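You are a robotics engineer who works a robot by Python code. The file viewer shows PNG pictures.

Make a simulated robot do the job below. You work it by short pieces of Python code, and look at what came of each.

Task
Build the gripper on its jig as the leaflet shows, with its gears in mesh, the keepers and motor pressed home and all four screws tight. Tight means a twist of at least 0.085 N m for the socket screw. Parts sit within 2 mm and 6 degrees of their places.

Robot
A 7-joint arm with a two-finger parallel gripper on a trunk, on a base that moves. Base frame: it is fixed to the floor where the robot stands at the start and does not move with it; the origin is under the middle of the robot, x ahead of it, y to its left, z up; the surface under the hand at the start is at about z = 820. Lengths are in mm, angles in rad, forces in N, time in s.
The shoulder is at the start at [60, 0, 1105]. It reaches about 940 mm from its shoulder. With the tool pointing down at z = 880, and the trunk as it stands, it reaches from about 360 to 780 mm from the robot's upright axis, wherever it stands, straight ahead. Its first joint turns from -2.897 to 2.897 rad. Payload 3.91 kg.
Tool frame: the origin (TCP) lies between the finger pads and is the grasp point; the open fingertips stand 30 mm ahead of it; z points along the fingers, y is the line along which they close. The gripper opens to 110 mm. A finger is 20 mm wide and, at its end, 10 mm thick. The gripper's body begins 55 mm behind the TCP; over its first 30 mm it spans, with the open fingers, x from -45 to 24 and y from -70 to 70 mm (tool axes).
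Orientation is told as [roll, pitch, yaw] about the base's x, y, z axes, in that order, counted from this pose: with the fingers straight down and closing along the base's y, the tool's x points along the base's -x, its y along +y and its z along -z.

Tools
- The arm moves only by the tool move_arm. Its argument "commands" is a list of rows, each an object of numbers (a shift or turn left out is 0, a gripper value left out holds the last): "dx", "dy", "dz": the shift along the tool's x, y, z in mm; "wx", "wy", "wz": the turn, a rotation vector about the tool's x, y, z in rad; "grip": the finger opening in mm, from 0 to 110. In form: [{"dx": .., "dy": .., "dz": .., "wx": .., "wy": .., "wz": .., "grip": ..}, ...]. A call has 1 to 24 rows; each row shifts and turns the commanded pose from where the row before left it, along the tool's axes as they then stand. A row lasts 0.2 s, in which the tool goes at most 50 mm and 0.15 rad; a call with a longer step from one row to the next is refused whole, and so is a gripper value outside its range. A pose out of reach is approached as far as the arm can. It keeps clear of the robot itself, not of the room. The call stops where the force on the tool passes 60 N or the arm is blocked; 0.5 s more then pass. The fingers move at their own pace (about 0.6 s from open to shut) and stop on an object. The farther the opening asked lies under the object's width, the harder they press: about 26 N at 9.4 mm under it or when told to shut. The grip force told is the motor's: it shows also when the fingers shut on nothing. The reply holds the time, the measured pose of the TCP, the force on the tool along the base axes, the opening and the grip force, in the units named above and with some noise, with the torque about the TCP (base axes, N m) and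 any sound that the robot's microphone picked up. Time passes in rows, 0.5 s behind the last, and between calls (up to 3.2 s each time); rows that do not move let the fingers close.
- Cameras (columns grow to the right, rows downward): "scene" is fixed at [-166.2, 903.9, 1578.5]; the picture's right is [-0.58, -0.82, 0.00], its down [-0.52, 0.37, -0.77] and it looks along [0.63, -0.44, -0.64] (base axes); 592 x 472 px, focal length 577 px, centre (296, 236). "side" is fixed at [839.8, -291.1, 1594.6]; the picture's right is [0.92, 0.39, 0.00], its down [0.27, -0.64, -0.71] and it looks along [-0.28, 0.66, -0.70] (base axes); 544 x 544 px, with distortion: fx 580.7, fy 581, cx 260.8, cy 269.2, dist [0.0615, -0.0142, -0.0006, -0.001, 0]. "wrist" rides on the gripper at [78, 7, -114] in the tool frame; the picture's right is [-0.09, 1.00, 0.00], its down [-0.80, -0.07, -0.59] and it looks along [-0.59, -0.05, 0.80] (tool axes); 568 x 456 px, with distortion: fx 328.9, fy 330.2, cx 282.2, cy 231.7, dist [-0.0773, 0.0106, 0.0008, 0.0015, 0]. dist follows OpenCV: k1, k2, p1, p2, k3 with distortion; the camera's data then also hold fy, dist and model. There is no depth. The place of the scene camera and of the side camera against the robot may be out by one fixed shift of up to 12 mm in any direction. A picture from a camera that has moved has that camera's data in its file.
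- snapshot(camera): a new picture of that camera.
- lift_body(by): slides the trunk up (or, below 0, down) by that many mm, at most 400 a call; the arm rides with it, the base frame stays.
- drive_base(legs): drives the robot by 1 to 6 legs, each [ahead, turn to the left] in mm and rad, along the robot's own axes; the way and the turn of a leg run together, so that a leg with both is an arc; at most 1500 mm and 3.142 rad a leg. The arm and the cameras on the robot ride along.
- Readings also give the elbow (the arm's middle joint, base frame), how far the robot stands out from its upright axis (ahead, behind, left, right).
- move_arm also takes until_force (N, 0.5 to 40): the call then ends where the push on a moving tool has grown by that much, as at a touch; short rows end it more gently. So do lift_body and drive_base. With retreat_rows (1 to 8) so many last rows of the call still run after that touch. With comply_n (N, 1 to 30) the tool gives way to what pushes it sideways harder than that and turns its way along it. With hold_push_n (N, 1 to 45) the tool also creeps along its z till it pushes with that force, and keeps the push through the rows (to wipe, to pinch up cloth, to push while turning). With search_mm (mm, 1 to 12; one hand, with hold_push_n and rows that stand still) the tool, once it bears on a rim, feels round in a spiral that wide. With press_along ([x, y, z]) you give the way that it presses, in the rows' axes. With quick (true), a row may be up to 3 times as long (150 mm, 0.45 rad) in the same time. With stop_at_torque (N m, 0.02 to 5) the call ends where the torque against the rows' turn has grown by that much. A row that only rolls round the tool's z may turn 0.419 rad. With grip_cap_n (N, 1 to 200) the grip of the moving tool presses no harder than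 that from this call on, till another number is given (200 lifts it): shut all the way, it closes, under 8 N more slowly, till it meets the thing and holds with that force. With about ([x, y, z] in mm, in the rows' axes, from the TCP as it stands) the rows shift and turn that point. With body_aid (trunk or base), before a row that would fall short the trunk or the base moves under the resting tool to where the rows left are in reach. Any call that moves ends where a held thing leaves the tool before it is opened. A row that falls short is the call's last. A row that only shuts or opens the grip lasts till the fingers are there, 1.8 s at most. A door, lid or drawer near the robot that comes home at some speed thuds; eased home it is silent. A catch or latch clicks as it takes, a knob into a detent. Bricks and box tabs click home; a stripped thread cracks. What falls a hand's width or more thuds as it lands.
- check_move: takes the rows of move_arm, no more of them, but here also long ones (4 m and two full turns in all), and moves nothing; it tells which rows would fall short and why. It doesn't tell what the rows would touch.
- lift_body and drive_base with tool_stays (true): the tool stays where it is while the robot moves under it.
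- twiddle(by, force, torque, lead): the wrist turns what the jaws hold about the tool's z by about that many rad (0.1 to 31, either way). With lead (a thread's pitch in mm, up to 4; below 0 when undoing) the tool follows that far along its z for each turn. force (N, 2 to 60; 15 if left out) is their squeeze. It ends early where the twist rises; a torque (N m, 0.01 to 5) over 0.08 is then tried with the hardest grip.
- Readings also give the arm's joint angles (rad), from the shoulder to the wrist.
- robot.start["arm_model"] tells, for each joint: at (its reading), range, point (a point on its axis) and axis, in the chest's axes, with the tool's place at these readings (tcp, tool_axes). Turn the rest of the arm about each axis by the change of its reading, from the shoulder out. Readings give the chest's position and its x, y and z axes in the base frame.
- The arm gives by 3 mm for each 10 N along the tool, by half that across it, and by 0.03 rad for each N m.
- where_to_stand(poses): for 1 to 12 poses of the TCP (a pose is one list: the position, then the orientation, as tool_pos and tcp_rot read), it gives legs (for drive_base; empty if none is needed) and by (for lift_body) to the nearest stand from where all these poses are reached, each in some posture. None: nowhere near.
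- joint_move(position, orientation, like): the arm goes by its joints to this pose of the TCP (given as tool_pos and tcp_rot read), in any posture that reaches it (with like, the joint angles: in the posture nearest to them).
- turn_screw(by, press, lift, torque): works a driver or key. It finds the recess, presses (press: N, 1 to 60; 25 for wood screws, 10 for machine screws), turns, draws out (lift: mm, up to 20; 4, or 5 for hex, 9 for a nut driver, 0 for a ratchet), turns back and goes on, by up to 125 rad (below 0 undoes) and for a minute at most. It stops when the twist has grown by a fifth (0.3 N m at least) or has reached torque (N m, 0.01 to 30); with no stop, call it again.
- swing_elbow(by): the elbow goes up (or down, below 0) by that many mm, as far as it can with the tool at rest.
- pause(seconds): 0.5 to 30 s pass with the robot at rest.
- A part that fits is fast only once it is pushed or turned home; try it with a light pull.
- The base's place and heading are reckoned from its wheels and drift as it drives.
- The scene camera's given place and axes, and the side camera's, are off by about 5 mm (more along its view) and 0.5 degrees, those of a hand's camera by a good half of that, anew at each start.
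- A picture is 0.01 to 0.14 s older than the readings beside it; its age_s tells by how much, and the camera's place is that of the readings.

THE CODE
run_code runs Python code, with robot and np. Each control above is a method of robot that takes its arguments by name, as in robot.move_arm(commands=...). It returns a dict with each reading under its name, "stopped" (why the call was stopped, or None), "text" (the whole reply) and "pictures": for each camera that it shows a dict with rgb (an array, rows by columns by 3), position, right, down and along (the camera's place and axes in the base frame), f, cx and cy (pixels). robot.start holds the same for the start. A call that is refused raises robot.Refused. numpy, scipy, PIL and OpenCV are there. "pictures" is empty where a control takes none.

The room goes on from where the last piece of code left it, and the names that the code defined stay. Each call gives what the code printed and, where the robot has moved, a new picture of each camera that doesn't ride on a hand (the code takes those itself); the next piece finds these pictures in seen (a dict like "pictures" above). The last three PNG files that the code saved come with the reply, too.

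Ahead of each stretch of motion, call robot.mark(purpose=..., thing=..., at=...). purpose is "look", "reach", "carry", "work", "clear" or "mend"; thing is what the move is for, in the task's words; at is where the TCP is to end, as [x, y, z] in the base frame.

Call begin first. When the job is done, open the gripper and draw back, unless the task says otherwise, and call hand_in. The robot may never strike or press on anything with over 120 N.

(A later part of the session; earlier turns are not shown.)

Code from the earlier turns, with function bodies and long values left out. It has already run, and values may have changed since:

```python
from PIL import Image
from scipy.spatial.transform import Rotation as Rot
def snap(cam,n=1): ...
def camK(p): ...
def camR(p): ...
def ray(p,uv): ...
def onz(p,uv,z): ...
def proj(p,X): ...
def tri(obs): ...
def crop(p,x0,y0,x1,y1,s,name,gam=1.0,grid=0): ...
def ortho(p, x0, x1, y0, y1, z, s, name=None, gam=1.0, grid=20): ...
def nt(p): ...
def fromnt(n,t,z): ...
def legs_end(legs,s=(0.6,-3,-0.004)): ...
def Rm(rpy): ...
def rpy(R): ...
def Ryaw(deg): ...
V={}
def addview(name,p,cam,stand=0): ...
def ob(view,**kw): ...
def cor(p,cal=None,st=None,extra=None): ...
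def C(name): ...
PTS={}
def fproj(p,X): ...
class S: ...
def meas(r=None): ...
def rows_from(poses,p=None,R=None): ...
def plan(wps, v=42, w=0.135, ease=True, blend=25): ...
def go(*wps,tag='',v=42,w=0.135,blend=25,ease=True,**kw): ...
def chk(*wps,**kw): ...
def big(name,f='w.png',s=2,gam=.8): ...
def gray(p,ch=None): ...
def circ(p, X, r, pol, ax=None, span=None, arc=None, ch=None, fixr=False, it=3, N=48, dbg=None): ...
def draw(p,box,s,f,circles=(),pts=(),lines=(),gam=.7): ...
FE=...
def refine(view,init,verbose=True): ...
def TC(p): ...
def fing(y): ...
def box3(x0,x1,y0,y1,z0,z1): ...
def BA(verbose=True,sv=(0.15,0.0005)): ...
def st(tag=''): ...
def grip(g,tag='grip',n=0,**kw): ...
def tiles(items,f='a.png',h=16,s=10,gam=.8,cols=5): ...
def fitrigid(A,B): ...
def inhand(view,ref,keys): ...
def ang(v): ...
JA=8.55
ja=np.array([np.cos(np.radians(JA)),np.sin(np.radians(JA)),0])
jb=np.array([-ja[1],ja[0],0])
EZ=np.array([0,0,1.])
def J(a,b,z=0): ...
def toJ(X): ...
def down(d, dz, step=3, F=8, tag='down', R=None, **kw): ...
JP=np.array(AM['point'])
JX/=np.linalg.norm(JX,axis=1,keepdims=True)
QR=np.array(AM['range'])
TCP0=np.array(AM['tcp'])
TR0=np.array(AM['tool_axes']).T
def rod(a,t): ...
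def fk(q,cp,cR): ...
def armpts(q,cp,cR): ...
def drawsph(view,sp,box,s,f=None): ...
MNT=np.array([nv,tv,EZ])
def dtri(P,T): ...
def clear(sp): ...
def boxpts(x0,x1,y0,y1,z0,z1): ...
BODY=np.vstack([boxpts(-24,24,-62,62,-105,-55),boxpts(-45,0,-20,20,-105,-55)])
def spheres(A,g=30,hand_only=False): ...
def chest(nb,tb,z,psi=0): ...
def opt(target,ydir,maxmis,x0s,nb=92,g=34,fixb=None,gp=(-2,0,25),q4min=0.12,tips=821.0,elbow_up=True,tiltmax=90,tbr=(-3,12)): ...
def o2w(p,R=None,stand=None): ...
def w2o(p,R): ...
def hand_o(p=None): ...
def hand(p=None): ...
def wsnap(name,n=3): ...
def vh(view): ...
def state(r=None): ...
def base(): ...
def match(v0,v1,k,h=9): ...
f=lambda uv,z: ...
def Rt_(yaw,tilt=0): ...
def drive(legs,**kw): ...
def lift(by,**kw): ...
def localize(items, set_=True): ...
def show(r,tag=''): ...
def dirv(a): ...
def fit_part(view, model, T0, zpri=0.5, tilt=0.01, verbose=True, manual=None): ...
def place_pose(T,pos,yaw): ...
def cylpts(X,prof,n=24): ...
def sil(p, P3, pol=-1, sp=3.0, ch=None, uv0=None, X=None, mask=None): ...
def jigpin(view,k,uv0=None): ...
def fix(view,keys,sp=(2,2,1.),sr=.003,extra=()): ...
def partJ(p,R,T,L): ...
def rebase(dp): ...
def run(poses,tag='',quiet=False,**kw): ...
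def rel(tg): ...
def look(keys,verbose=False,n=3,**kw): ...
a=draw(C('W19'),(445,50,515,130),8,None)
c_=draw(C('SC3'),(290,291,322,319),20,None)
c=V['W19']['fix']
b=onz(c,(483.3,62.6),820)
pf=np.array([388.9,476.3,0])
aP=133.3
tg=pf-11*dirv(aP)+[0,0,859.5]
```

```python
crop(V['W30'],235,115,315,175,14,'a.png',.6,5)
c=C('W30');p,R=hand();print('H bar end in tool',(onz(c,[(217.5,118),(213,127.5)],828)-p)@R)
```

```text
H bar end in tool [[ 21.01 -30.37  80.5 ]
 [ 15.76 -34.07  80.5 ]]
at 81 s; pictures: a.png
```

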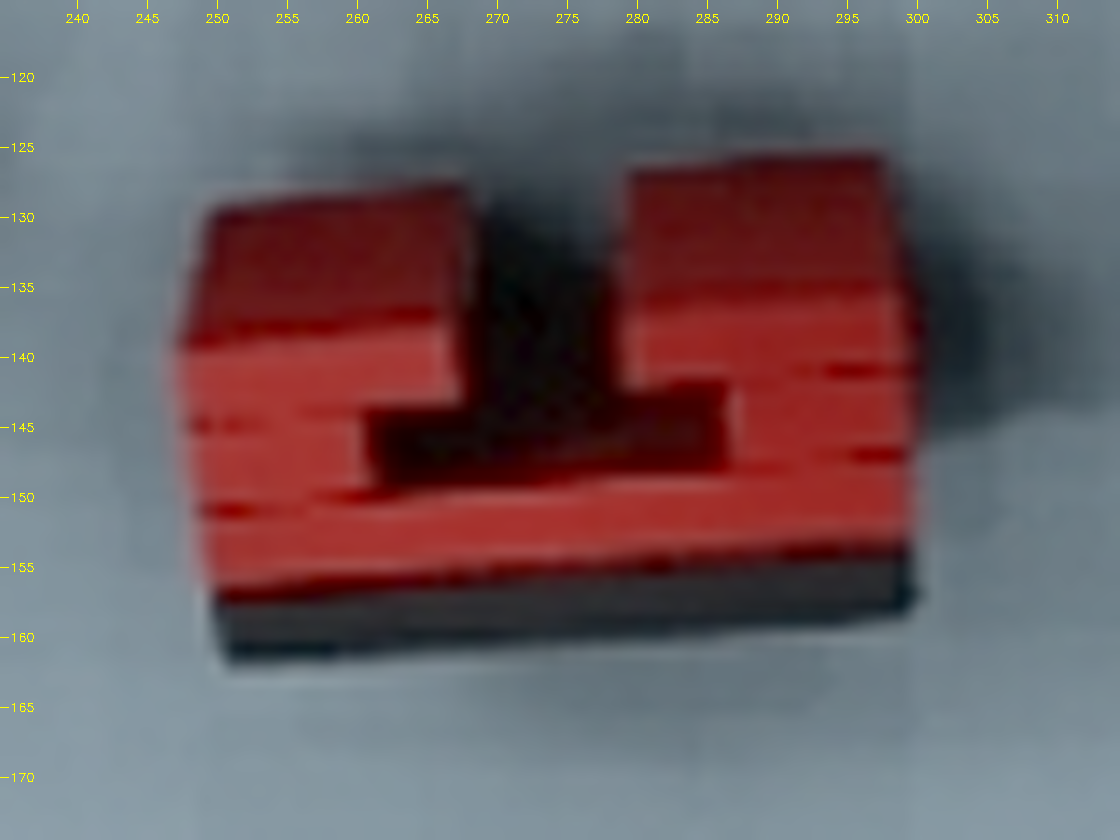

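```python
print('bottom',(onz(c,[(249.4,129.1),(267.7,127.7),(279.2,126.8),(297.6,125.4)],820)-p)@R)
for z in(836,837,838):
    print(z,((onz(c,[(247.1,139),(267.1,137.5),(279,136.6),(299.6,135.2),(260.3,143.8),(286.4,141.7),(260.9,149.8),(286.4,147.8),(249.2,156.8),(299.8,153.3),(250.3,162.3),(300,158.5)],z)-p)@R)[:,:2].round(1).tolist())
```

```text
bottom [[ 10.12 -13.96  88.39]
 [ 10.    -2.74  88.34]
 [  9.95   4.28  88.3 ]
 [  9.88  15.46  88.25]]
836 [[9.9, -14.0], [9.8, -2.6], [9.8, 4.2], [9.6, 15.9], [6.4, -6.9], [6.4, 8.2], [2.8, -7.0], [2.7, 7.9], [-0.9, -14.4], [-1.3, 15.4], [-4.5, -14.2], [-4.6, 15.4]]
837 [[10.3, -13.9], [10.2, -2.5], [10.1, 4.2], [10.0, 15.9], [6.8, -6.8], [6.8, 8.2], [3.2, -6.9], [3.1, 7.9], [-0.5, -14.2], [-0.9, 15.4], [-4.0, -14.1], [-4.1, 15.3]]
838 [[10.7, -13.8], [10.6, -2.4], [10.5, 4.3], [10.4, 15.8], [7.2, -6.7], [7.2, 8.2], [3.6, -6.8], [3.6, 7.9], [-0.1, -14.1], [-0.4, 15.4], [-3.6, -13.9], [-3.7, 15.3]]
at 81 s; pictures: none, as the robot has not moved
```

```python
tg=p+R@[-1.3,.9,0];tg[2]=857
r=go((rel(tg),),v=18)
wsnap('W31');c=C('W31');p,R=hand();crop(V['W31'],215,150,345,240,9,'a.png',.6,5)
```

```text
t 81.8 pos [398.62 471.16 856.99] rot [ -0.25   0.25 -46.46] err [0.63 3.19 0.78] F [-0.1, -0.8, 0.2] T [0.02, -0.02, -0.01] open 43.6 0.2
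at 82 s; pictures: scene, side, a.png
```

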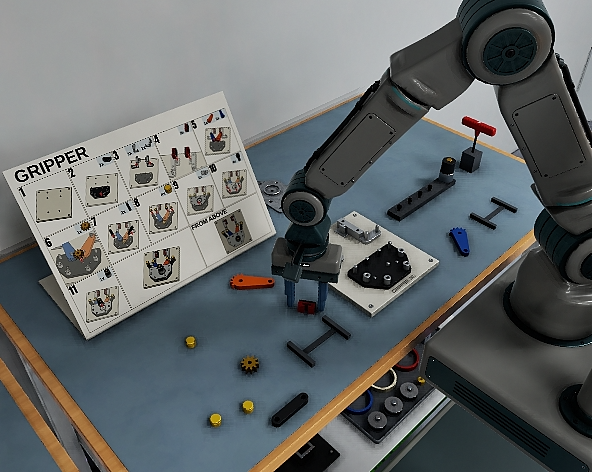

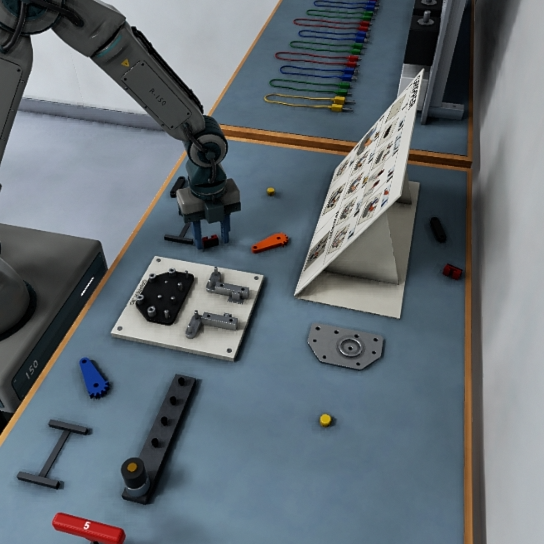

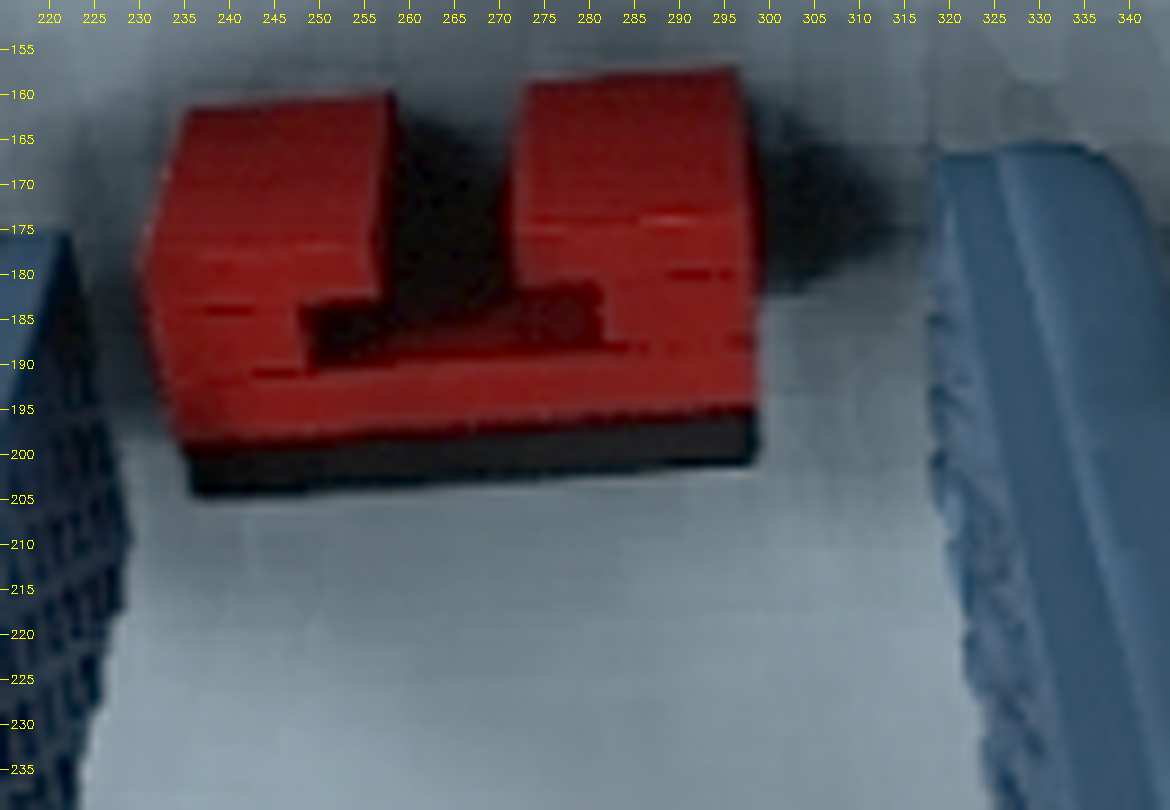

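```python
print('bottom',(onz(c,[(235.2,161.4),(258,159.7),(272.7,158.6),(296.3,156.9)],820)-p)@R)
P=(onz(c,[(229.8,178),(298.7,173.3),(247.7,183.7),(281.3,181),(249.1,190.6),(281.4,188.3),(235.8,205.2),(298.8,201.4)],836.3)-p)@R;print(P)
d=R@[P[:2,0].mean()-11.3,P[:2,1].mean(),0];print(d)
r=run([(S.p+d,S.R,None),(S.p+d,S.R,0)],'close')
wsnap('W32');crop(V['W32'],215,150,345,240,9,'a.png',.6,5)
```

```text
bottom [[ 12.52 -16.42  37.11]
 [ 12.42  -5.44  37.07]
 [ 12.37   1.59  37.04]
 [ 12.29  12.81  36.99]]
[[ 12.19 -17.01  20.82]
 [ 11.85  13.19  20.68]
 [  8.72  -9.58  20.77]
 [  8.77   5.36  20.7 ]
 [  5.22  -9.45  20.75]
 [  5.15   5.09  20.69]
 [ -1.85 -16.68  20.75]
 [ -2.29  12.46  20.63]]
[-1.88 -0.79  0.01]
close t 82.6 pos [396.95 469.96 856.51] rot [ -0.34   0.24 -46.41] err [0.84 2.78 0.29] F [-0.3, 0.1, 1.1] T [0.01, 0.0, 0.0] open 29.9 25.7
at 83 s; pictures: scene, side, a.png
```

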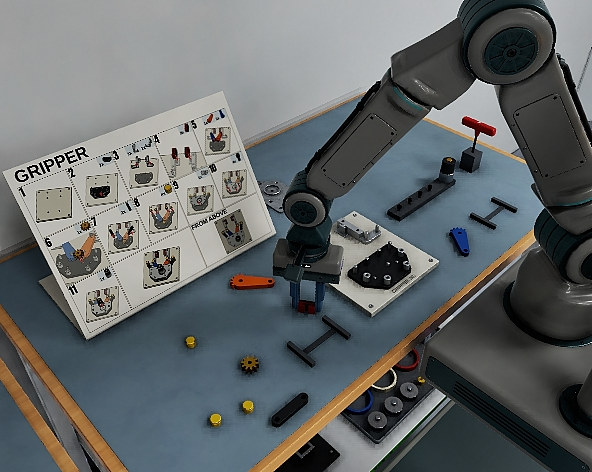

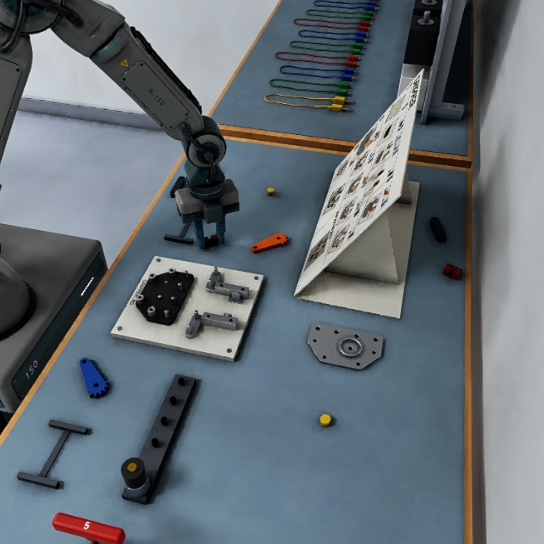

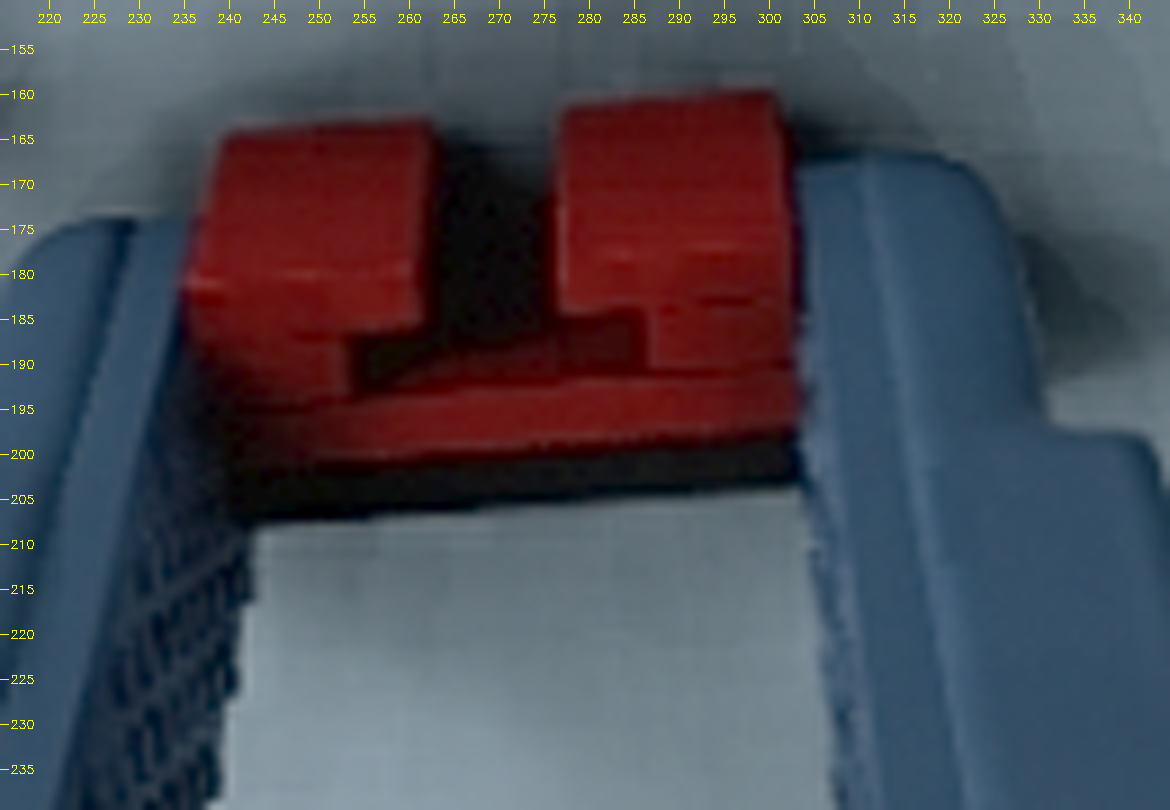

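```python
c=C('W32');p,R=hand();Pb=(onz(c,[(239.2,164.4),(262.4,162.7),(277.1,161.4),(300.7,159.6)],820)-p)@R;print(Pb)
padb=Pb.mean(0) # middle of the slot face's bottom edge, tool frame
zt=R.T@EZ;xt=np.array([1.,0,0])+np.array([0,1.,0])*0.006;xt-=zt*(xt@zt);xt/=np.linalg.norm(xt)
TP=(np.c_[xt,np.cross(zt,xt),zt],padb) # pad frame: x out of the slot face, z up
pt,Rt=place_pose(TP,J(135.8,30.8,835),JA+90);print(pt,np.degrees(rpy(Rt)))
robot.mark(purpose='carry',thing='pad',at=list(pt))
r=go((S.p+[0,0,55],),(pt+[0,0,52]-[1,2,.8],Rt),(pt+[0,0,22]-[1,2,.8],),v=36)
wsnap('W33');big('W33','a.png');crop(V['W33'],190,90,360,240,7,'b.png',.7,10)
```

```text
[[ 11.02 -14.68  36.65]
 [ 10.92  -3.48  36.58]
 [ 10.99   3.57  36.54]
 [ 10.98  14.8   36.47]]
[511.34 338.92 871.51] [ -0.34   0.24 -81.11]
 t 84.8 pos [511.26 338.44 892.93] rot [ -0.55   0.32 -81.21] err [0.92 1.52 0.22] F [-0.2, -0.4, -0.7] T [0.02, 0.0, -0.03] open 29.9 25.7
at 85 s; pictures: scene, side, a.png, b.png
```

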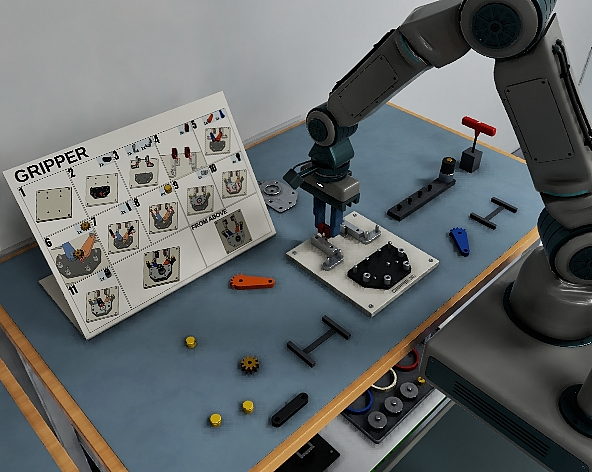

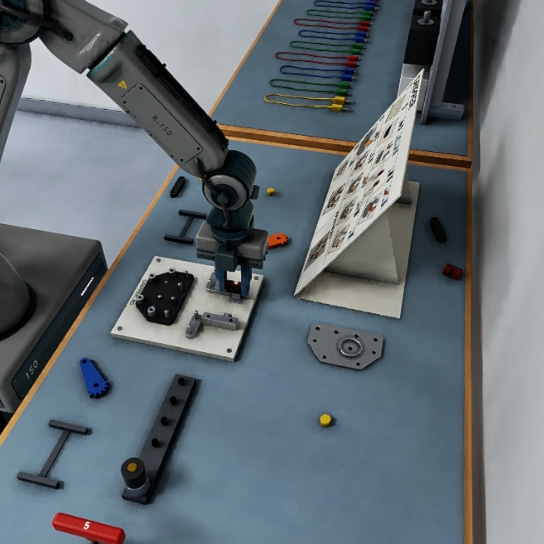

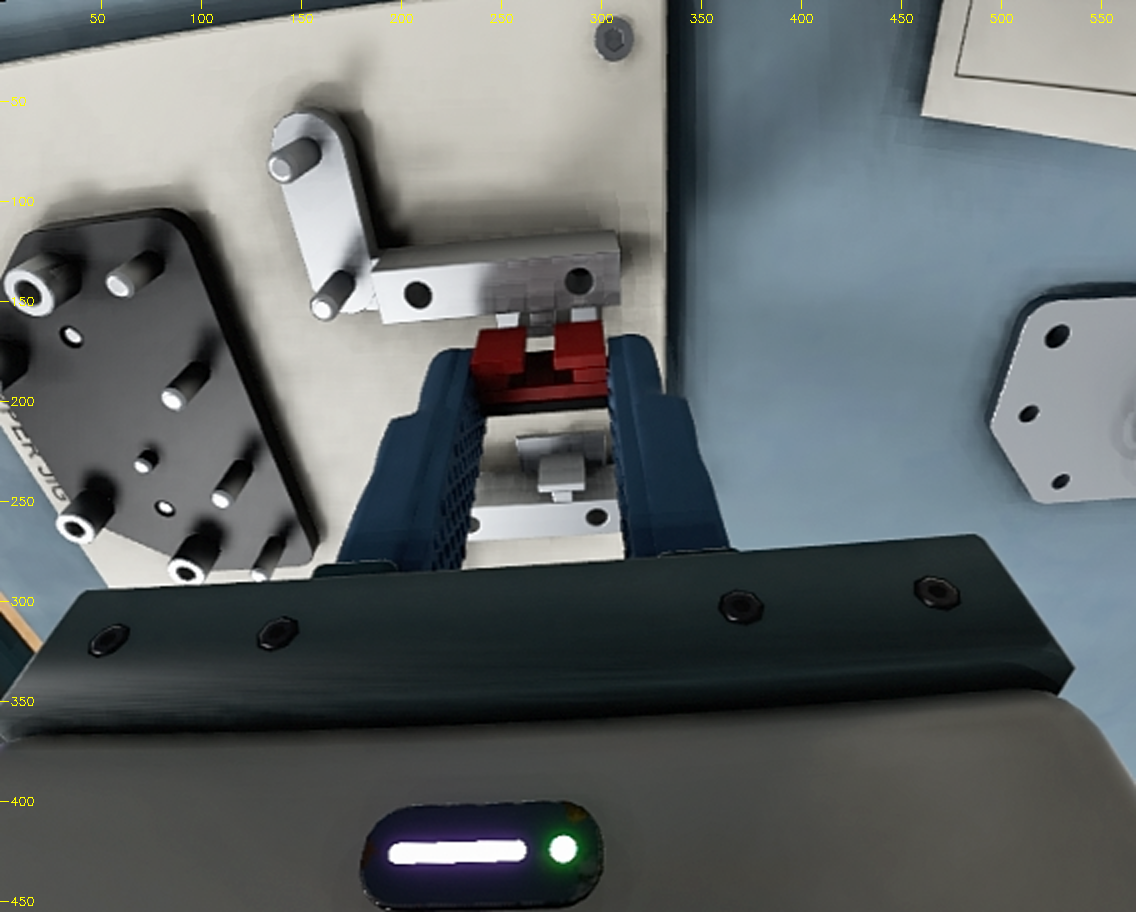

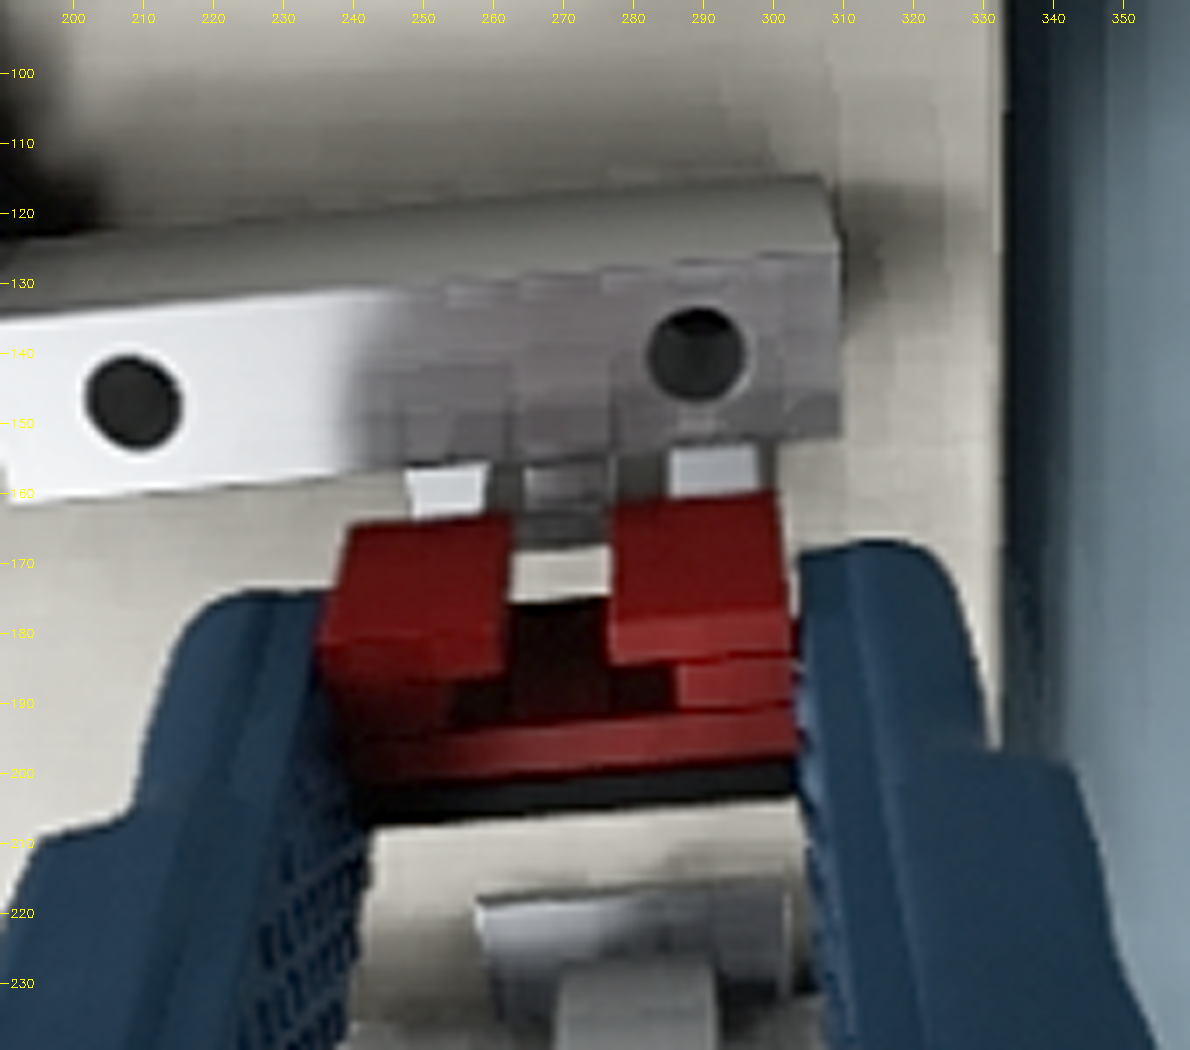

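```python
for k,b in(('L_h1',105.6),('L_h2',145.5)):PTS[k]=J(b,38,848);FE[k]=(3.4,-1)
S.fo=np.zeros(3)
p,R=look(['B_p1','B_p2','B_p3','B_s1','B_s3','B_s4','R_h2','screwFL'],verbose=True)
c=V[S.v]['fix']
Hh=[circ(c,PTS[k],3.4,-1,span=3) for k in('L_h1','L_h2')];print([toJ(x[0]) for x in Hh])
print('inner edge',toJ(onz(c,[(192,161.2),(236,157.6),(309.3,152)],848)))
print('neck',toJ(onz(c,[(264.4,159),(276.9,158)],848)),'head far edge',toJ(onz(c,[(264,168.2),(276,167.3)],848)))
print('pad',partJ(p,R,TP,[[0,0,0],[0,15,0],[0,-15,0],[-7,0,0]]))
print(toJ(onz(c,[(263,175.9),(276.5,174.9)],partJ(p,R,TP,[[0,0,0]])[0,2])))
crop(V[S.v],240,140,305,185,18,'a.png',.9,5)
```

```text
B_p1 [ 1.72 -0.33  0.  ] r 2.56 res 0.06 
   B_p2 [ 0.75 -0.51  0.  ] r 2.54 res 0.10 
   B_p3 [ 0.85 -0.53  0.  ] r 2.36 res 0.10 DROPPED
   B_s1 [ 1.74 -0.41  0.  ] r 6.08 res 0.10 DROPPED
   B_s3 [1.69 0.12 0.  ] r 6.08 res 0.12 DROPPED
   B_s4 [1.38 0.4  0.  ] r 5.95 res 0.16 DROPPED
   R_h2 [-0.36 -0.58  0.  ] r 3.43 res 0.07 
   screwFL [ 0.7  -1.08  0.  ] r 4.43 res 0.04 
fix [-0.4   1.14  0.87] [0.04 0.05 0.19] res [-1.   0.1  0.4 -0.4  0.8 -0.  -0.2  0.2]
[array([104.97,  37.76, 848.  ]), array([144.93,  38.09, 848.  ])]
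inner edge [[ 94.93  31.04 848.  ]
 [117.72  31.13 848.  ]
 [154.61  31.34 848.  ]]
neck [[131.93  29.27 848.  ]
 [138.27  29.33 848.  ]] head far edge [[131.19  24.25 848.  ]
 [137.37  24.29 848.  ]]
pad [[135.23  31.61 857.32]
 [120.24  31.59 857.39]
 [150.23  31.64 857.25]
 [135.25  24.61 857.3 ]]
[[131.23  24.58 857.32]
 [137.86  24.62 857.32]]
at 85 s; pictures: a.png
```

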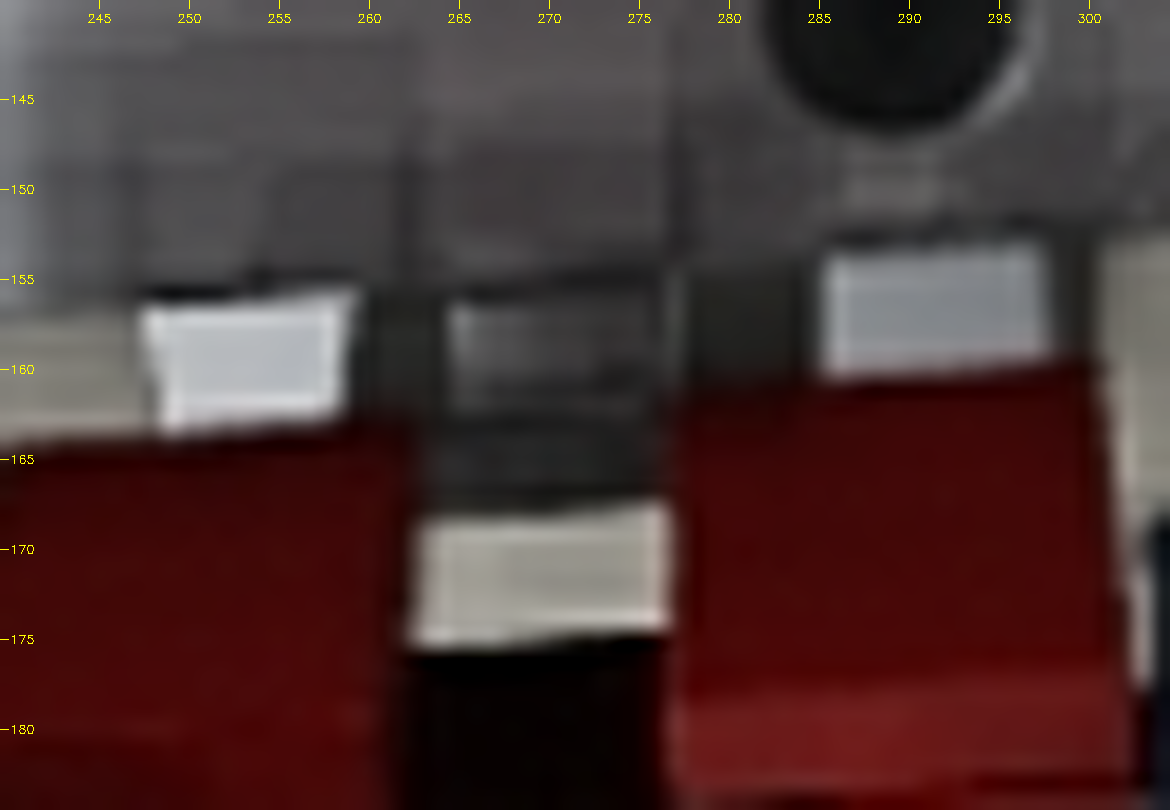

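```python
PTS['L_h1'],PTS['L_h2']=J(105.6,37.85,848),J(145.56,38.18,848)  # as seen in this view, rail then at a=135.73, face b=31.3
def padcheck():
    p,R=look(['L_h1','L_h2','R_h2','screwFL'],sp=(2,2,.7),sr=.002)
    P=partJ(p,R,TP,[[0,0,0],[0,15,0],[0,-15,0]]);print('pad',P);return P[0]
r=go((S.p-.6*jb-.1*ja-6*EZ,),v=8)
P=padcheck();crop(V[S.v],240,140,305,185,18,'a.png',.9,5)
```

```text
t 85.5 pos [509.99 338.63 886.4 ] rot [ -0.51   0.42 -81.29] err [-0.34  2.32 -0.31] F [-0.2, -0.5, -1.8] T [0.02, 0.01, 0.0] open 29.9 26.6 
fix [1.41 0.91 0.14] [-0.06  0.03  0.33] res [ 0.  -0.1  0.6 -0.1  0.2  0.2 -1.1  0. ]
pad [[135.79  31.47 850.05]
 [120.79  31.44 850.11]
 [150.79  31.51 850.  ]]
at 86 s; pictures: scene, side, a.png
```

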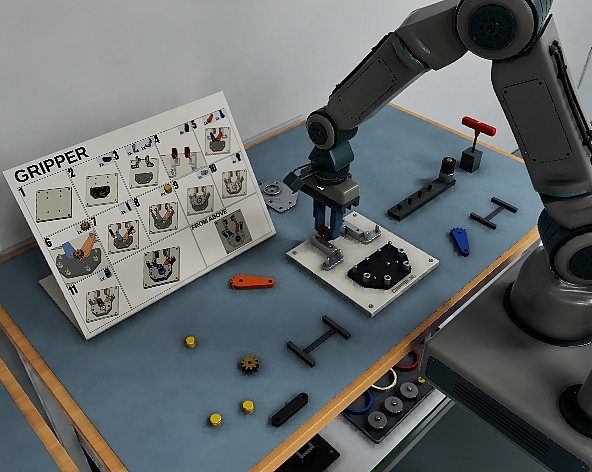

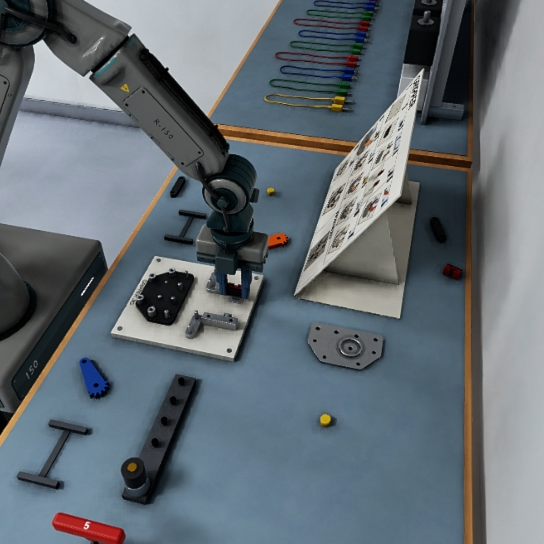

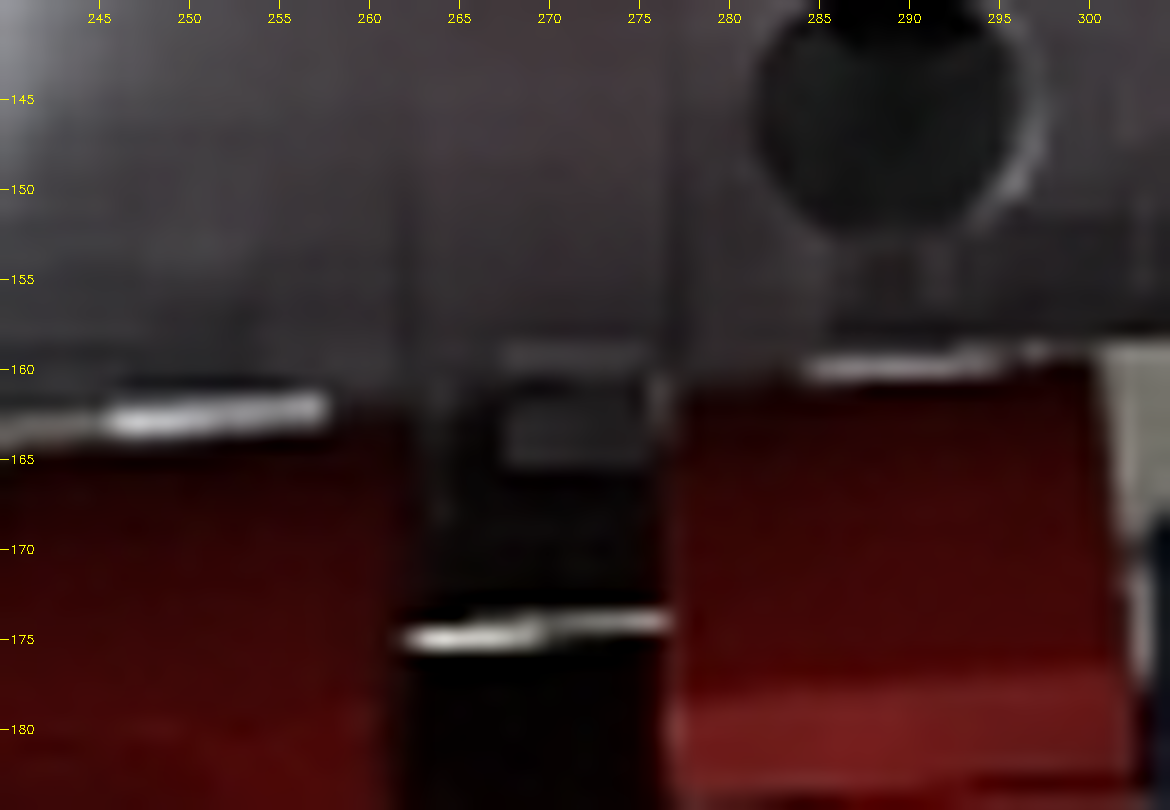

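```python
d=-.4*jb
r=run([(S.p+d-z*EZ,S.R,None) for z in(.6,1.6,2.6,4,6,8.5,11,13,15,17)],'down',until_force=8)
P=padcheck()
```

```text
down t 87.8 pos [509.64 338.39 870.9 ] rot [ -0.37   0.48 -81.23] err [-0.76  2.48  1.19] F [2.2, 0.7, -0.1] T [0.01, -0.06, -0.01] open 29.9 25.9 
fix [ 1.16  0.96 -0.14] [-0.21  0.01  0.17] res [ 0.3 -0.2  0.6 -0.5 -0.   1.  -1.5  0.1]
pad [[135.27  31.33 834.25]
 [120.27  31.32 834.27]
 [150.27  31.34 834.23]]
at 88 s; pictures: scene, side
```

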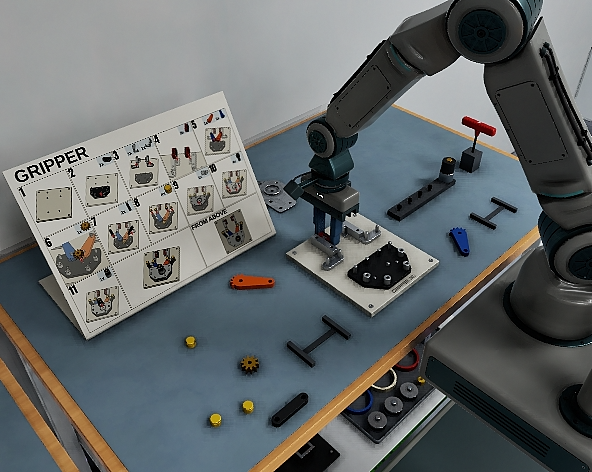

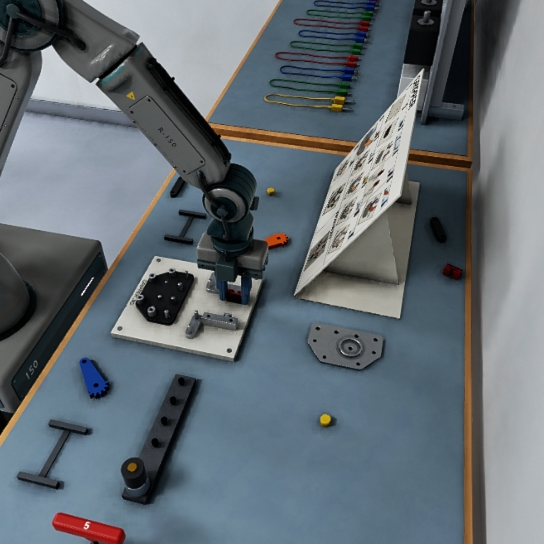

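```python
r=run([(S.p+.3*ja-z*EZ,S.R,None) for z in(1,2,3,4)],'down',until_force=7)
P=padcheck();crop(V[S.v],200,110,340,230,8,'a.png',.7,10)
```

```text
down t 89.1 pos [511.25 338.81 869.88] rot [ -0.52   0.35 -81.18] err [0.56 2.86 1.19] F [-0.6, 0.8, 0.7] T [0.03, -0.02, -0.02] open 29.9 26.1 STOP: stopped in row 4: the force on the tool changed by as much as was asked; the commanded pose now lies on the row's line, as far along as the tool got
fix [-0.1   0.5   0.32] [-0.14 -0.    0.62] res [-0.3 -0.6  0.3 -0.1  3.2  0.4 -0.6  0.3]
pad [[135.44  31.2  833.69]
 [120.44  31.06 833.74]
 [150.44  31.34 833.64]]
at 89 s; pictures: scene, side, a.png
```

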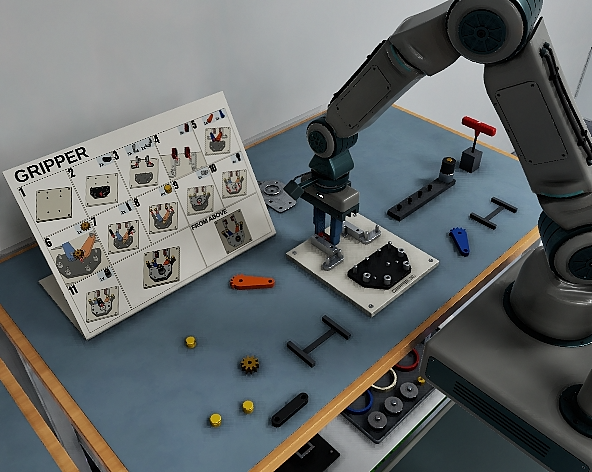

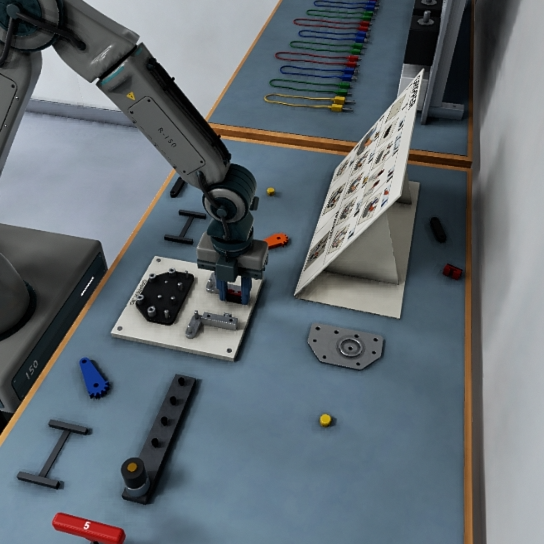

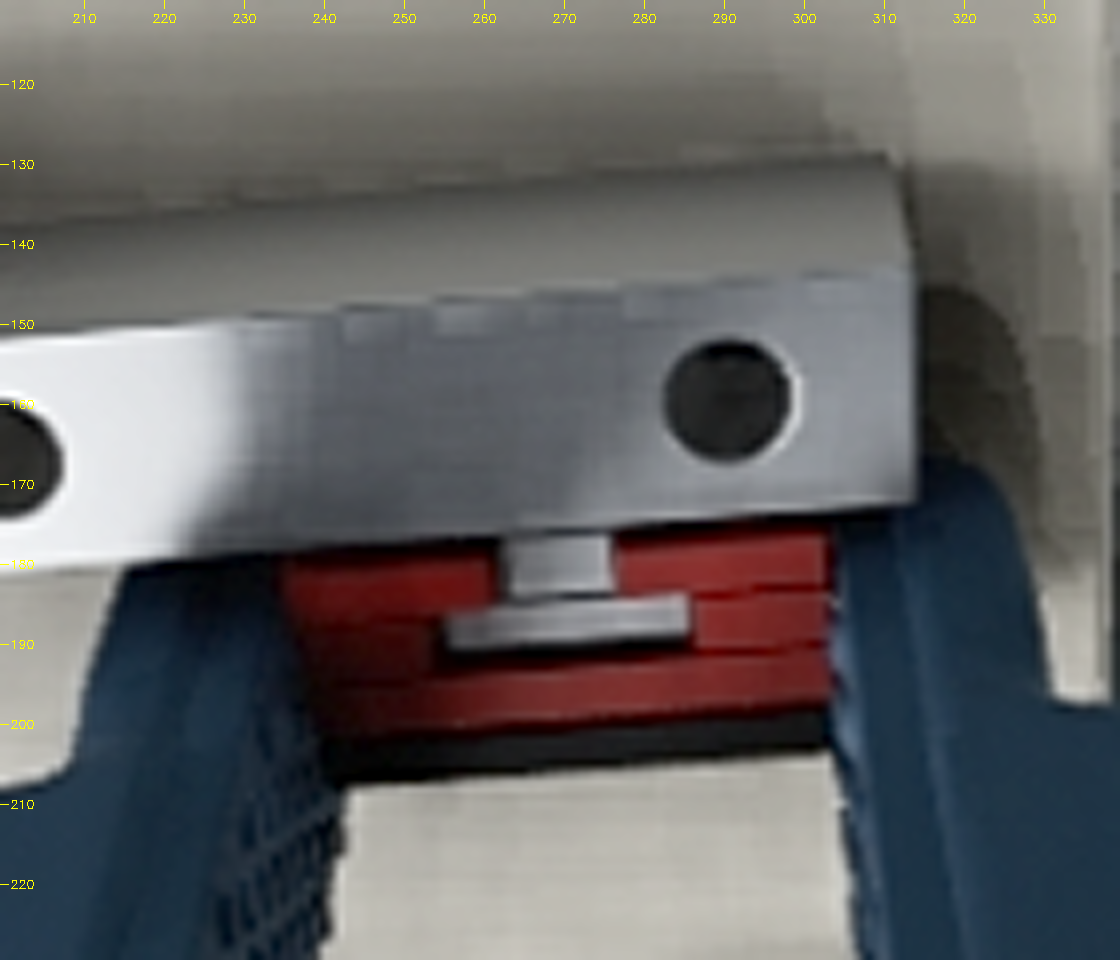

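```python
def jac(q,cp,cR):
    Ts=fk(q,cp,cR);tcp=Ts[6][0]@TCP0+Ts[6][1];Jm=np.zeros((6,7))
    for i in range(7):
        a=Ts[i][0]@JX[i];o=Ts[i][0]@JP[i]+Ts[i][1];Jm[:3,i]=np.cross(a,tcp-o);Jm[3:,i]=a*300
    return Jm,tcp,Ts[6][0]@TR0
def ik(q,p,R,cp,cR,it=40,q3=None):
    q=q.copy()
    for k in range(it):
        Jm,t,Q=jac(q,cp,cR);e=np.r_[p-t,Rot.from_matrix(R@Q.T).as_rotvec()*300]
        if q3 is not None:Jm=np.vstack([Jm,[0,0,200,0,0,0,0]]);e=np.r_[e,200*(q3-q[2])]
        if np.linalg.norm(e)<.05:break
        dq=Jm.T@np.linalg.solve(Jm@Jm.T+25*np.eye(len(e)),e);q=np.clip(q+np.clip(dq,-.15,.15),QR[:,0],QR[:,1])
    return q,np.linalg.norm(e)
def sim(poses,q=None,cp=None,cR=None,g=42,q3=None,every=3):
    if q is None:q,cp0,cR0=state();cp=cp0 if cp is None else cp;cR=cR0 if cR is None else cR
    for i,(p,R,_) in enumerate(poses):
        q,e=ik(q,p,R,cp,cR,q3=q3);A=armpts(q,cp,cR);cl={k:round(float(v.min())) for k,v in clear(spheres(A,g)).items()};low=(p+BODY@R.T)[:,2].min()
        if i%every==0 or i==len(poses)-1 or min(cl.values())<8:print(i,(MNT@p).round(0),'e %.1f'%e,cl,'low %.0f'%low,'q',q,'el',(MNT@A['el']).round(0))
    return q
def Rtab(az,tilt):return Rt_(az+JA,tilt)
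def grasp_tilt(n,t,az,tilt,gp=(-2,0,25),tips=821.5):
    R=Rtab(az,tilt);p=fromnt(n,t,0)-R@np.array(gp,float);p[2]=tips-R[2,2]*30+abs(R[2,0])*10;return p,R
for tilt in(45,50,55,60):
    pg,Rg=grasp_tilt(929,439,68,tilt);q,cp,cR=state()
    for q3 in(-.3,0,.3):
        q,e=ik(np.array([-.19,1.38,0,.67,1.28,.83,1.38]),pg,Rg,cp,cR,200,q3=q3);A=armpts(q,cp,cR)
        print(tilt,q3,'e %.1f'%e,{k:round(float(v.min())) for k,v in clear(spheres(A,42)).items()},q,(MNT@A['wr']).round(0),(MNT@A['el']).round(0))
```

```text
45 -0.3 e 734.9 {'board': 90, 'gus': 152, 'wall': -30} [-0.11  1.64 -0.3   0.19  0.24  0.99  3.  ] [872. 182. 894.] [526. 152. 948.]
45 0 e 623.6 {'board': 118, 'gus': 155, 'wall': 107} [-0.11  2.06  0.    0.03  1.17  1.54  3.  ] [786. 194. 658.] [466. 158. 800.]
45 0.3 e 249.9 {'board': 4, 'gus': 79, 'wall': -17} [-0.17  1.4   0.3   0.32  2.86 -1.02  2.01] [ 867.  276. 1035.] [ 524.  197. 1043.]
50 -0.3 e 1467.1 {'board': 504, 'gus': 571, 'wall': 762} [ 2.86  2.06 -0.3   0.03  1.49  2.01  3.  ] [-466.  -50.  659.] [-159.   45.  802.]
50 0 e 583.0 {'board': 121, 'gus': 136, 'wall': 102} [-0.1   2.06  0.    0.03  1.34  1.56  3.  ] [787. 188. 658.] [467. 155. 800.]
50 0.3 e 1492.8 {'board': 504, 'gus': 571, 'wall': 762} [-2.86  2.06  0.3   0.03  1.66 -1.26 -3.  ] [-466.  295.  659.] [-159.  199.  802.]
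55 -0.3 e 1591.4 {'board': 504, 'gus': 571, 'wall': 762} [ 2.86  2.06 -0.3   0.03  1.19  1.56  3.  ] [-466.  -50.  659.] [-159.   46.  802.]
55 0 e 528.3 {'board': 100, 'gus': 158, 'wall': 88} [-0.16  2.06 -0.    0.03  1.19  1.23  3.  ] [782. 224. 658.] [464. 173. 800.]
55 0.3 e 525.4 {'board': -2, 'gus': 7, 'wall': 4} [-0.14  1.31  0.3   0.74  0.65  0.66  3.  ] [836. 291. 957.] [ 522.  186. 1075.]
60 -0.3 e 466.1 {'board': 16, 'gus': 28, 'wall': -9} [-0.27  1.37 -0.3   0.62  1.51  0.98  3.  ] [854. 253. 948.] [ 519.  214. 1051.]
60 0 e 473.2 {'board': 23, 'gus': 28, 'wall': -9} [-0.18  1.36 -0.    0.62  1.22  0.89  3.  ] [854. 253. 948.] [ 524.  192. 1054.]
60 0.3 e 1453.9 {'board': 504, 'gus': 571, 'wall': 762} [-2.86  2.06  0.3   0.03  1.4  -1.56 -3.  ] [-466.  295.  659.] [-159.  200.  802.]
at 89 s; pictures: none, as the robot has not moved
```

```python
def Rtab(az,tilt):return Rt_(az+JA-180,-tilt)
for tilt in(45,50,55,60):
    pg,Rg=grasp_tilt(929,439,68,tilt);q,cp,cR=state()
    for q3 in(-.3,0,.3):
        q,e=ik(np.array([-.19,1.38,0,.67,1.28,.83,1.38]),pg,Rg,cp,cR,200,q3=q3);A=armpts(q,cp,cR)
        print(tilt,q3,'e %.1f'%e,{k:round(float(v.min())) for k,v in clear(spheres(A,42)).items()},q,(MNT@A['wr']).round(0),(MNT@A['el']).round(0))
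base()
```

```text
45 -0.3 e 19.1 {'board': 0, 'gus': 12, 'wall': 10} [-0.24  1.58 -0.3   0.08  1.    1.12  2.  ] [864. 285. 982.] [523. 200. 974.]
45 0 e 22.9 {'board': -4, 'gus': 5, 'wall': 14} [-0.23  1.56 -0.    0.13  0.7   1.1   2.  ] [864. 288. 973.] [521. 209. 978.]
45 0.3 e 22.8 {'board': -4, 'gus': 27, 'wall': 2} [-0.19  1.47  0.3   0.23  0.42  1.01  1.96] [ 866.  285. 1007.] [ 523.  206. 1014.]
50 -0.3 e 0.0 {'board': -1, 'gus': 18, 'wall': 6} [-0.27  1.43 -0.3   0.41  1.2   1.01  1.72] [863. 277. 980.] [ 521.  214. 1031.]
50 0 e 0.0 {'board': 3, 'gus': 18, 'wall': 6} [-0.21  1.42 -0.    0.41  0.89  0.95  1.76] [863. 277. 980.] [ 523.  203. 1033.]
50 0.3 e 0.0 {'board': 6, 'gus': 18, 'wall': 6} [-0.16  1.43  0.3   0.41  0.57  0.91  1.82] [863. 277. 980.] [ 525.  192. 1031.]
55 -0.3 e 0.0 {'board': 7, 'gus': 14, 'wall': 8} [-0.27  1.39 -0.3   0.53  1.36  0.98  1.56] [859. 265. 964.] [ 520.  215. 1044.]
55 0 e 0.0 {'board': 12, 'gus': 14, 'wall': 8} [-0.2   1.38  0.    0.53  1.05  0.9   1.6 ] [859. 265. 964.] [ 523.  198. 1047.]
55 0.3 e 0.0 {'board': 18, 'gus': 14, 'wall': 8} [-0.12  1.39  0.3   0.53  0.73  0.84  1.66] [859. 265. 964.] [ 527.  181. 1044.]
60 -0.3 e 0.0 {'board': 15, 'gus': 11, 'wall': 9} [-0.27  1.38 -0.3   0.6   1.5   0.98  1.43] [855. 255. 948.] [ 520.  213. 1047.]
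60 0 e 0.0 {'board': 22, 'gus': 11, 'wall': 9} [-0.19  1.37  0.    0.6   1.21  0.89  1.45] [855. 255. 948.] [ 524.  193. 1051.]
60 0.3 e 0.0 {'board': 28, 'gus': 11, 'wall': 9} [-0.1   1.38  0.3   0.6   0.89  0.81  1.51] [855. 255. 948.] [ 528.  172. 1047.]
base n,t [ 90.61 122.51] z 1012.1 heading -0.02670906563069053 q [-0.67  0.47 -0.41  2.09  0.32  0.65  1.6 ]
at 89 s; pictures: none, as the robot has not moved
```

```python
def grasp_pad(nf,tf,az,tilt=60,ahead=15,h=8.3):
    # (nf,tf): middle of the slot face; the finger's low corner goes 'ahead' beyond it, h over the table
    R=Rtab(az,tilt);corner=fromnt(nf,tf,820+h)+ahead*dirv(az+JA);return corner-R@np.array([-10,0,30.]),R
pg,Rg=grasp_pad(927.1,432.2,68)
print(MNT@pg)
wp1=[(S.p+[0,0,50],None,None),(fromnt(680,190,950),Rtab(80,25),44),(fromnt(850,250,925),Rtab(72,55)),(fromnt(893,325,895),Rg)]
p0,R0_,g0=S.p,S.R,S.g
ps=plan(wp1);q=sim(ps,every=2)
S.p,S.R=ps[-1][0],ps[-1][1];print('--');sim(plan([(pg+[0,0,25]-15*dirv(68+JA),),(pg,)],v=12),q,*state()[1:],every=1)
S.p,S.R,S.g=p0,R0_,g0
chk(*wp1,(pg+[0,0,25]-15*dirv(68+JA),),(pg,))
```

```text
[924.86 426.65 851.96]
0 [555. 256. 890.] e 0.0 {'board': 85, 'gus': 164, 'wall': 349} low 945 q [-0.68  0.43 -0.44  2.08  0.29  0.69  1.62] el [ 308.  230. 1343.]
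2 [598. 234. 929.] e 0.0 {'board': 84, 'gus': 165, 'wall': 308} low 977 q [-0.51  0.41 -0.41  1.97  0.43  0.81  1.46] el [ 316.  199. 1347.]
4 [665. 199. 946.] e 0.0 {'board': 92, 'gus': 171, 'wall': 245} low 980 q [-0.26  0.5  -0.34  1.79  0.68  0.95  1.26] el [ 360.  165. 1328.]
6 [736. 210. 942.] e 0.0 {'board': 64, 'gus': 150, 'wall': 179} low 961 q [-0.12  0.66 -0.24  1.58  0.92  1.03  1.18] el [ 411.  145. 1290.]
8 [809. 236. 931.] e 0.0 {'board': 68, 'gus': 118, 'wall': 112} low 934 q [-0.03  0.84 -0.14  1.34  1.11  1.08  1.17] el [ 459.  127. 1237.]
10 [866. 279. 914.] e 0.0 {'board': 65, 'gus': 77, 'wall': 61} low 906 q [-0.02  1.01 -0.06  1.12  1.24  1.05  1.2 ] el [ 493.  128. 1181.]
12 [893. 325. 895.] e 0.0 {'board': 65, 'gus': 52, 'wall': 38} low 884 q [-0.07  1.11 -0.03  1.    1.3   0.97  1.24] el [ 507.  146. 1146.]
--
0 [895. 331. 894.] e 0.0 {'board': 65, 'gus': 51, 'wall': 36} low 882 q [-0.08  1.12 -0.03  0.98  1.3   0.97  1.25] el [ 508.  149. 1143.]
1 [898. 341. 892.] e 0.0 {'board': 66, 'gus': 48, 'wall': 33} low 880 q [-0.09  1.14 -0.03  0.96  1.3   0.96  1.27] el [ 510.  155. 1137.]
2 [901. 352. 890.] e 0.0 {'board': 68, 'gus': 48, 'wall': 30} low 878 q [-0.11  1.16 -0.03  0.92  1.3   0.95  1.29] el [ 512.  161. 1130.]
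3 [904. 362. 887.] e 0.0 {'board': 71, 'gus': 46, 'wall': 26} low 876 q [-0.12  1.18 -0.04  0.89  1.29  0.94  1.31] el [ 513.  166. 1123.]
4 [907. 373. 885.] e 0.0 {'board': 62, 'gus': 38, 'wall': 23} low 874 q [-0.14  1.2  -0.04  0.85  1.29  0.94  1.33] el [ 515.  172. 1116.]
5 [910. 383. 883.] e 0.0 {'board': 52, 'gus': 31, 'wall': 20} low 872 q [-0.15  1.22 -0.04  0.81  1.28  0.93  1.36] el [ 516.  178. 1108.]
6 [914. 394. 881.] e 0.0 {'board': 43, 'gus': 25, 'wall': 17} low 869 q [-0.17  1.24 -0.05  0.77  1.28  0.93  1.39] el [ 517.  183. 1099.]
7 [917. 404. 878.] e 0.0 {'board': 34, 'gus': 22, 'wall': 14} low 867 q [-0.18  1.27 -0.06  0.72  1.27  0.92  1.42] el [ 519.  189. 1089.]
8 [919. 412. 874.] e 0.0 {'board': 26, 'gus': 19, 'wall': 11} low 862 q [-0.2   1.3  -0.06  0.67  1.26  0.92  1.44] el [ 520.  193. 1077.]
9 [922. 419. 866.] e 0.0 {'board': 20, 'gus': 18, 'wall': 9} low 854 q [-0.2   1.33 -0.07  0.62  1.26  0.92  1.47] el [ 521.  197. 1064.]
10 [924. 424. 856.] e 0.0 {'board': 16, 'gus': 16, 'wall': 7} low 845 q [-0.21  1.37 -0.07  0.57  1.26  0.92  1.49] el [ 523.  199. 1050.]
11 [925. 427. 852.] e 0.0 {'board': 15, 'gus': 16, 'wall': 6} low 840 q [-0.21  1.39 -0.07  0.54  1.25  0.92  1.5 ] el [ 523.  200. 1043.]
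every row is in reach
at 89 s; pictures: scene, side
```

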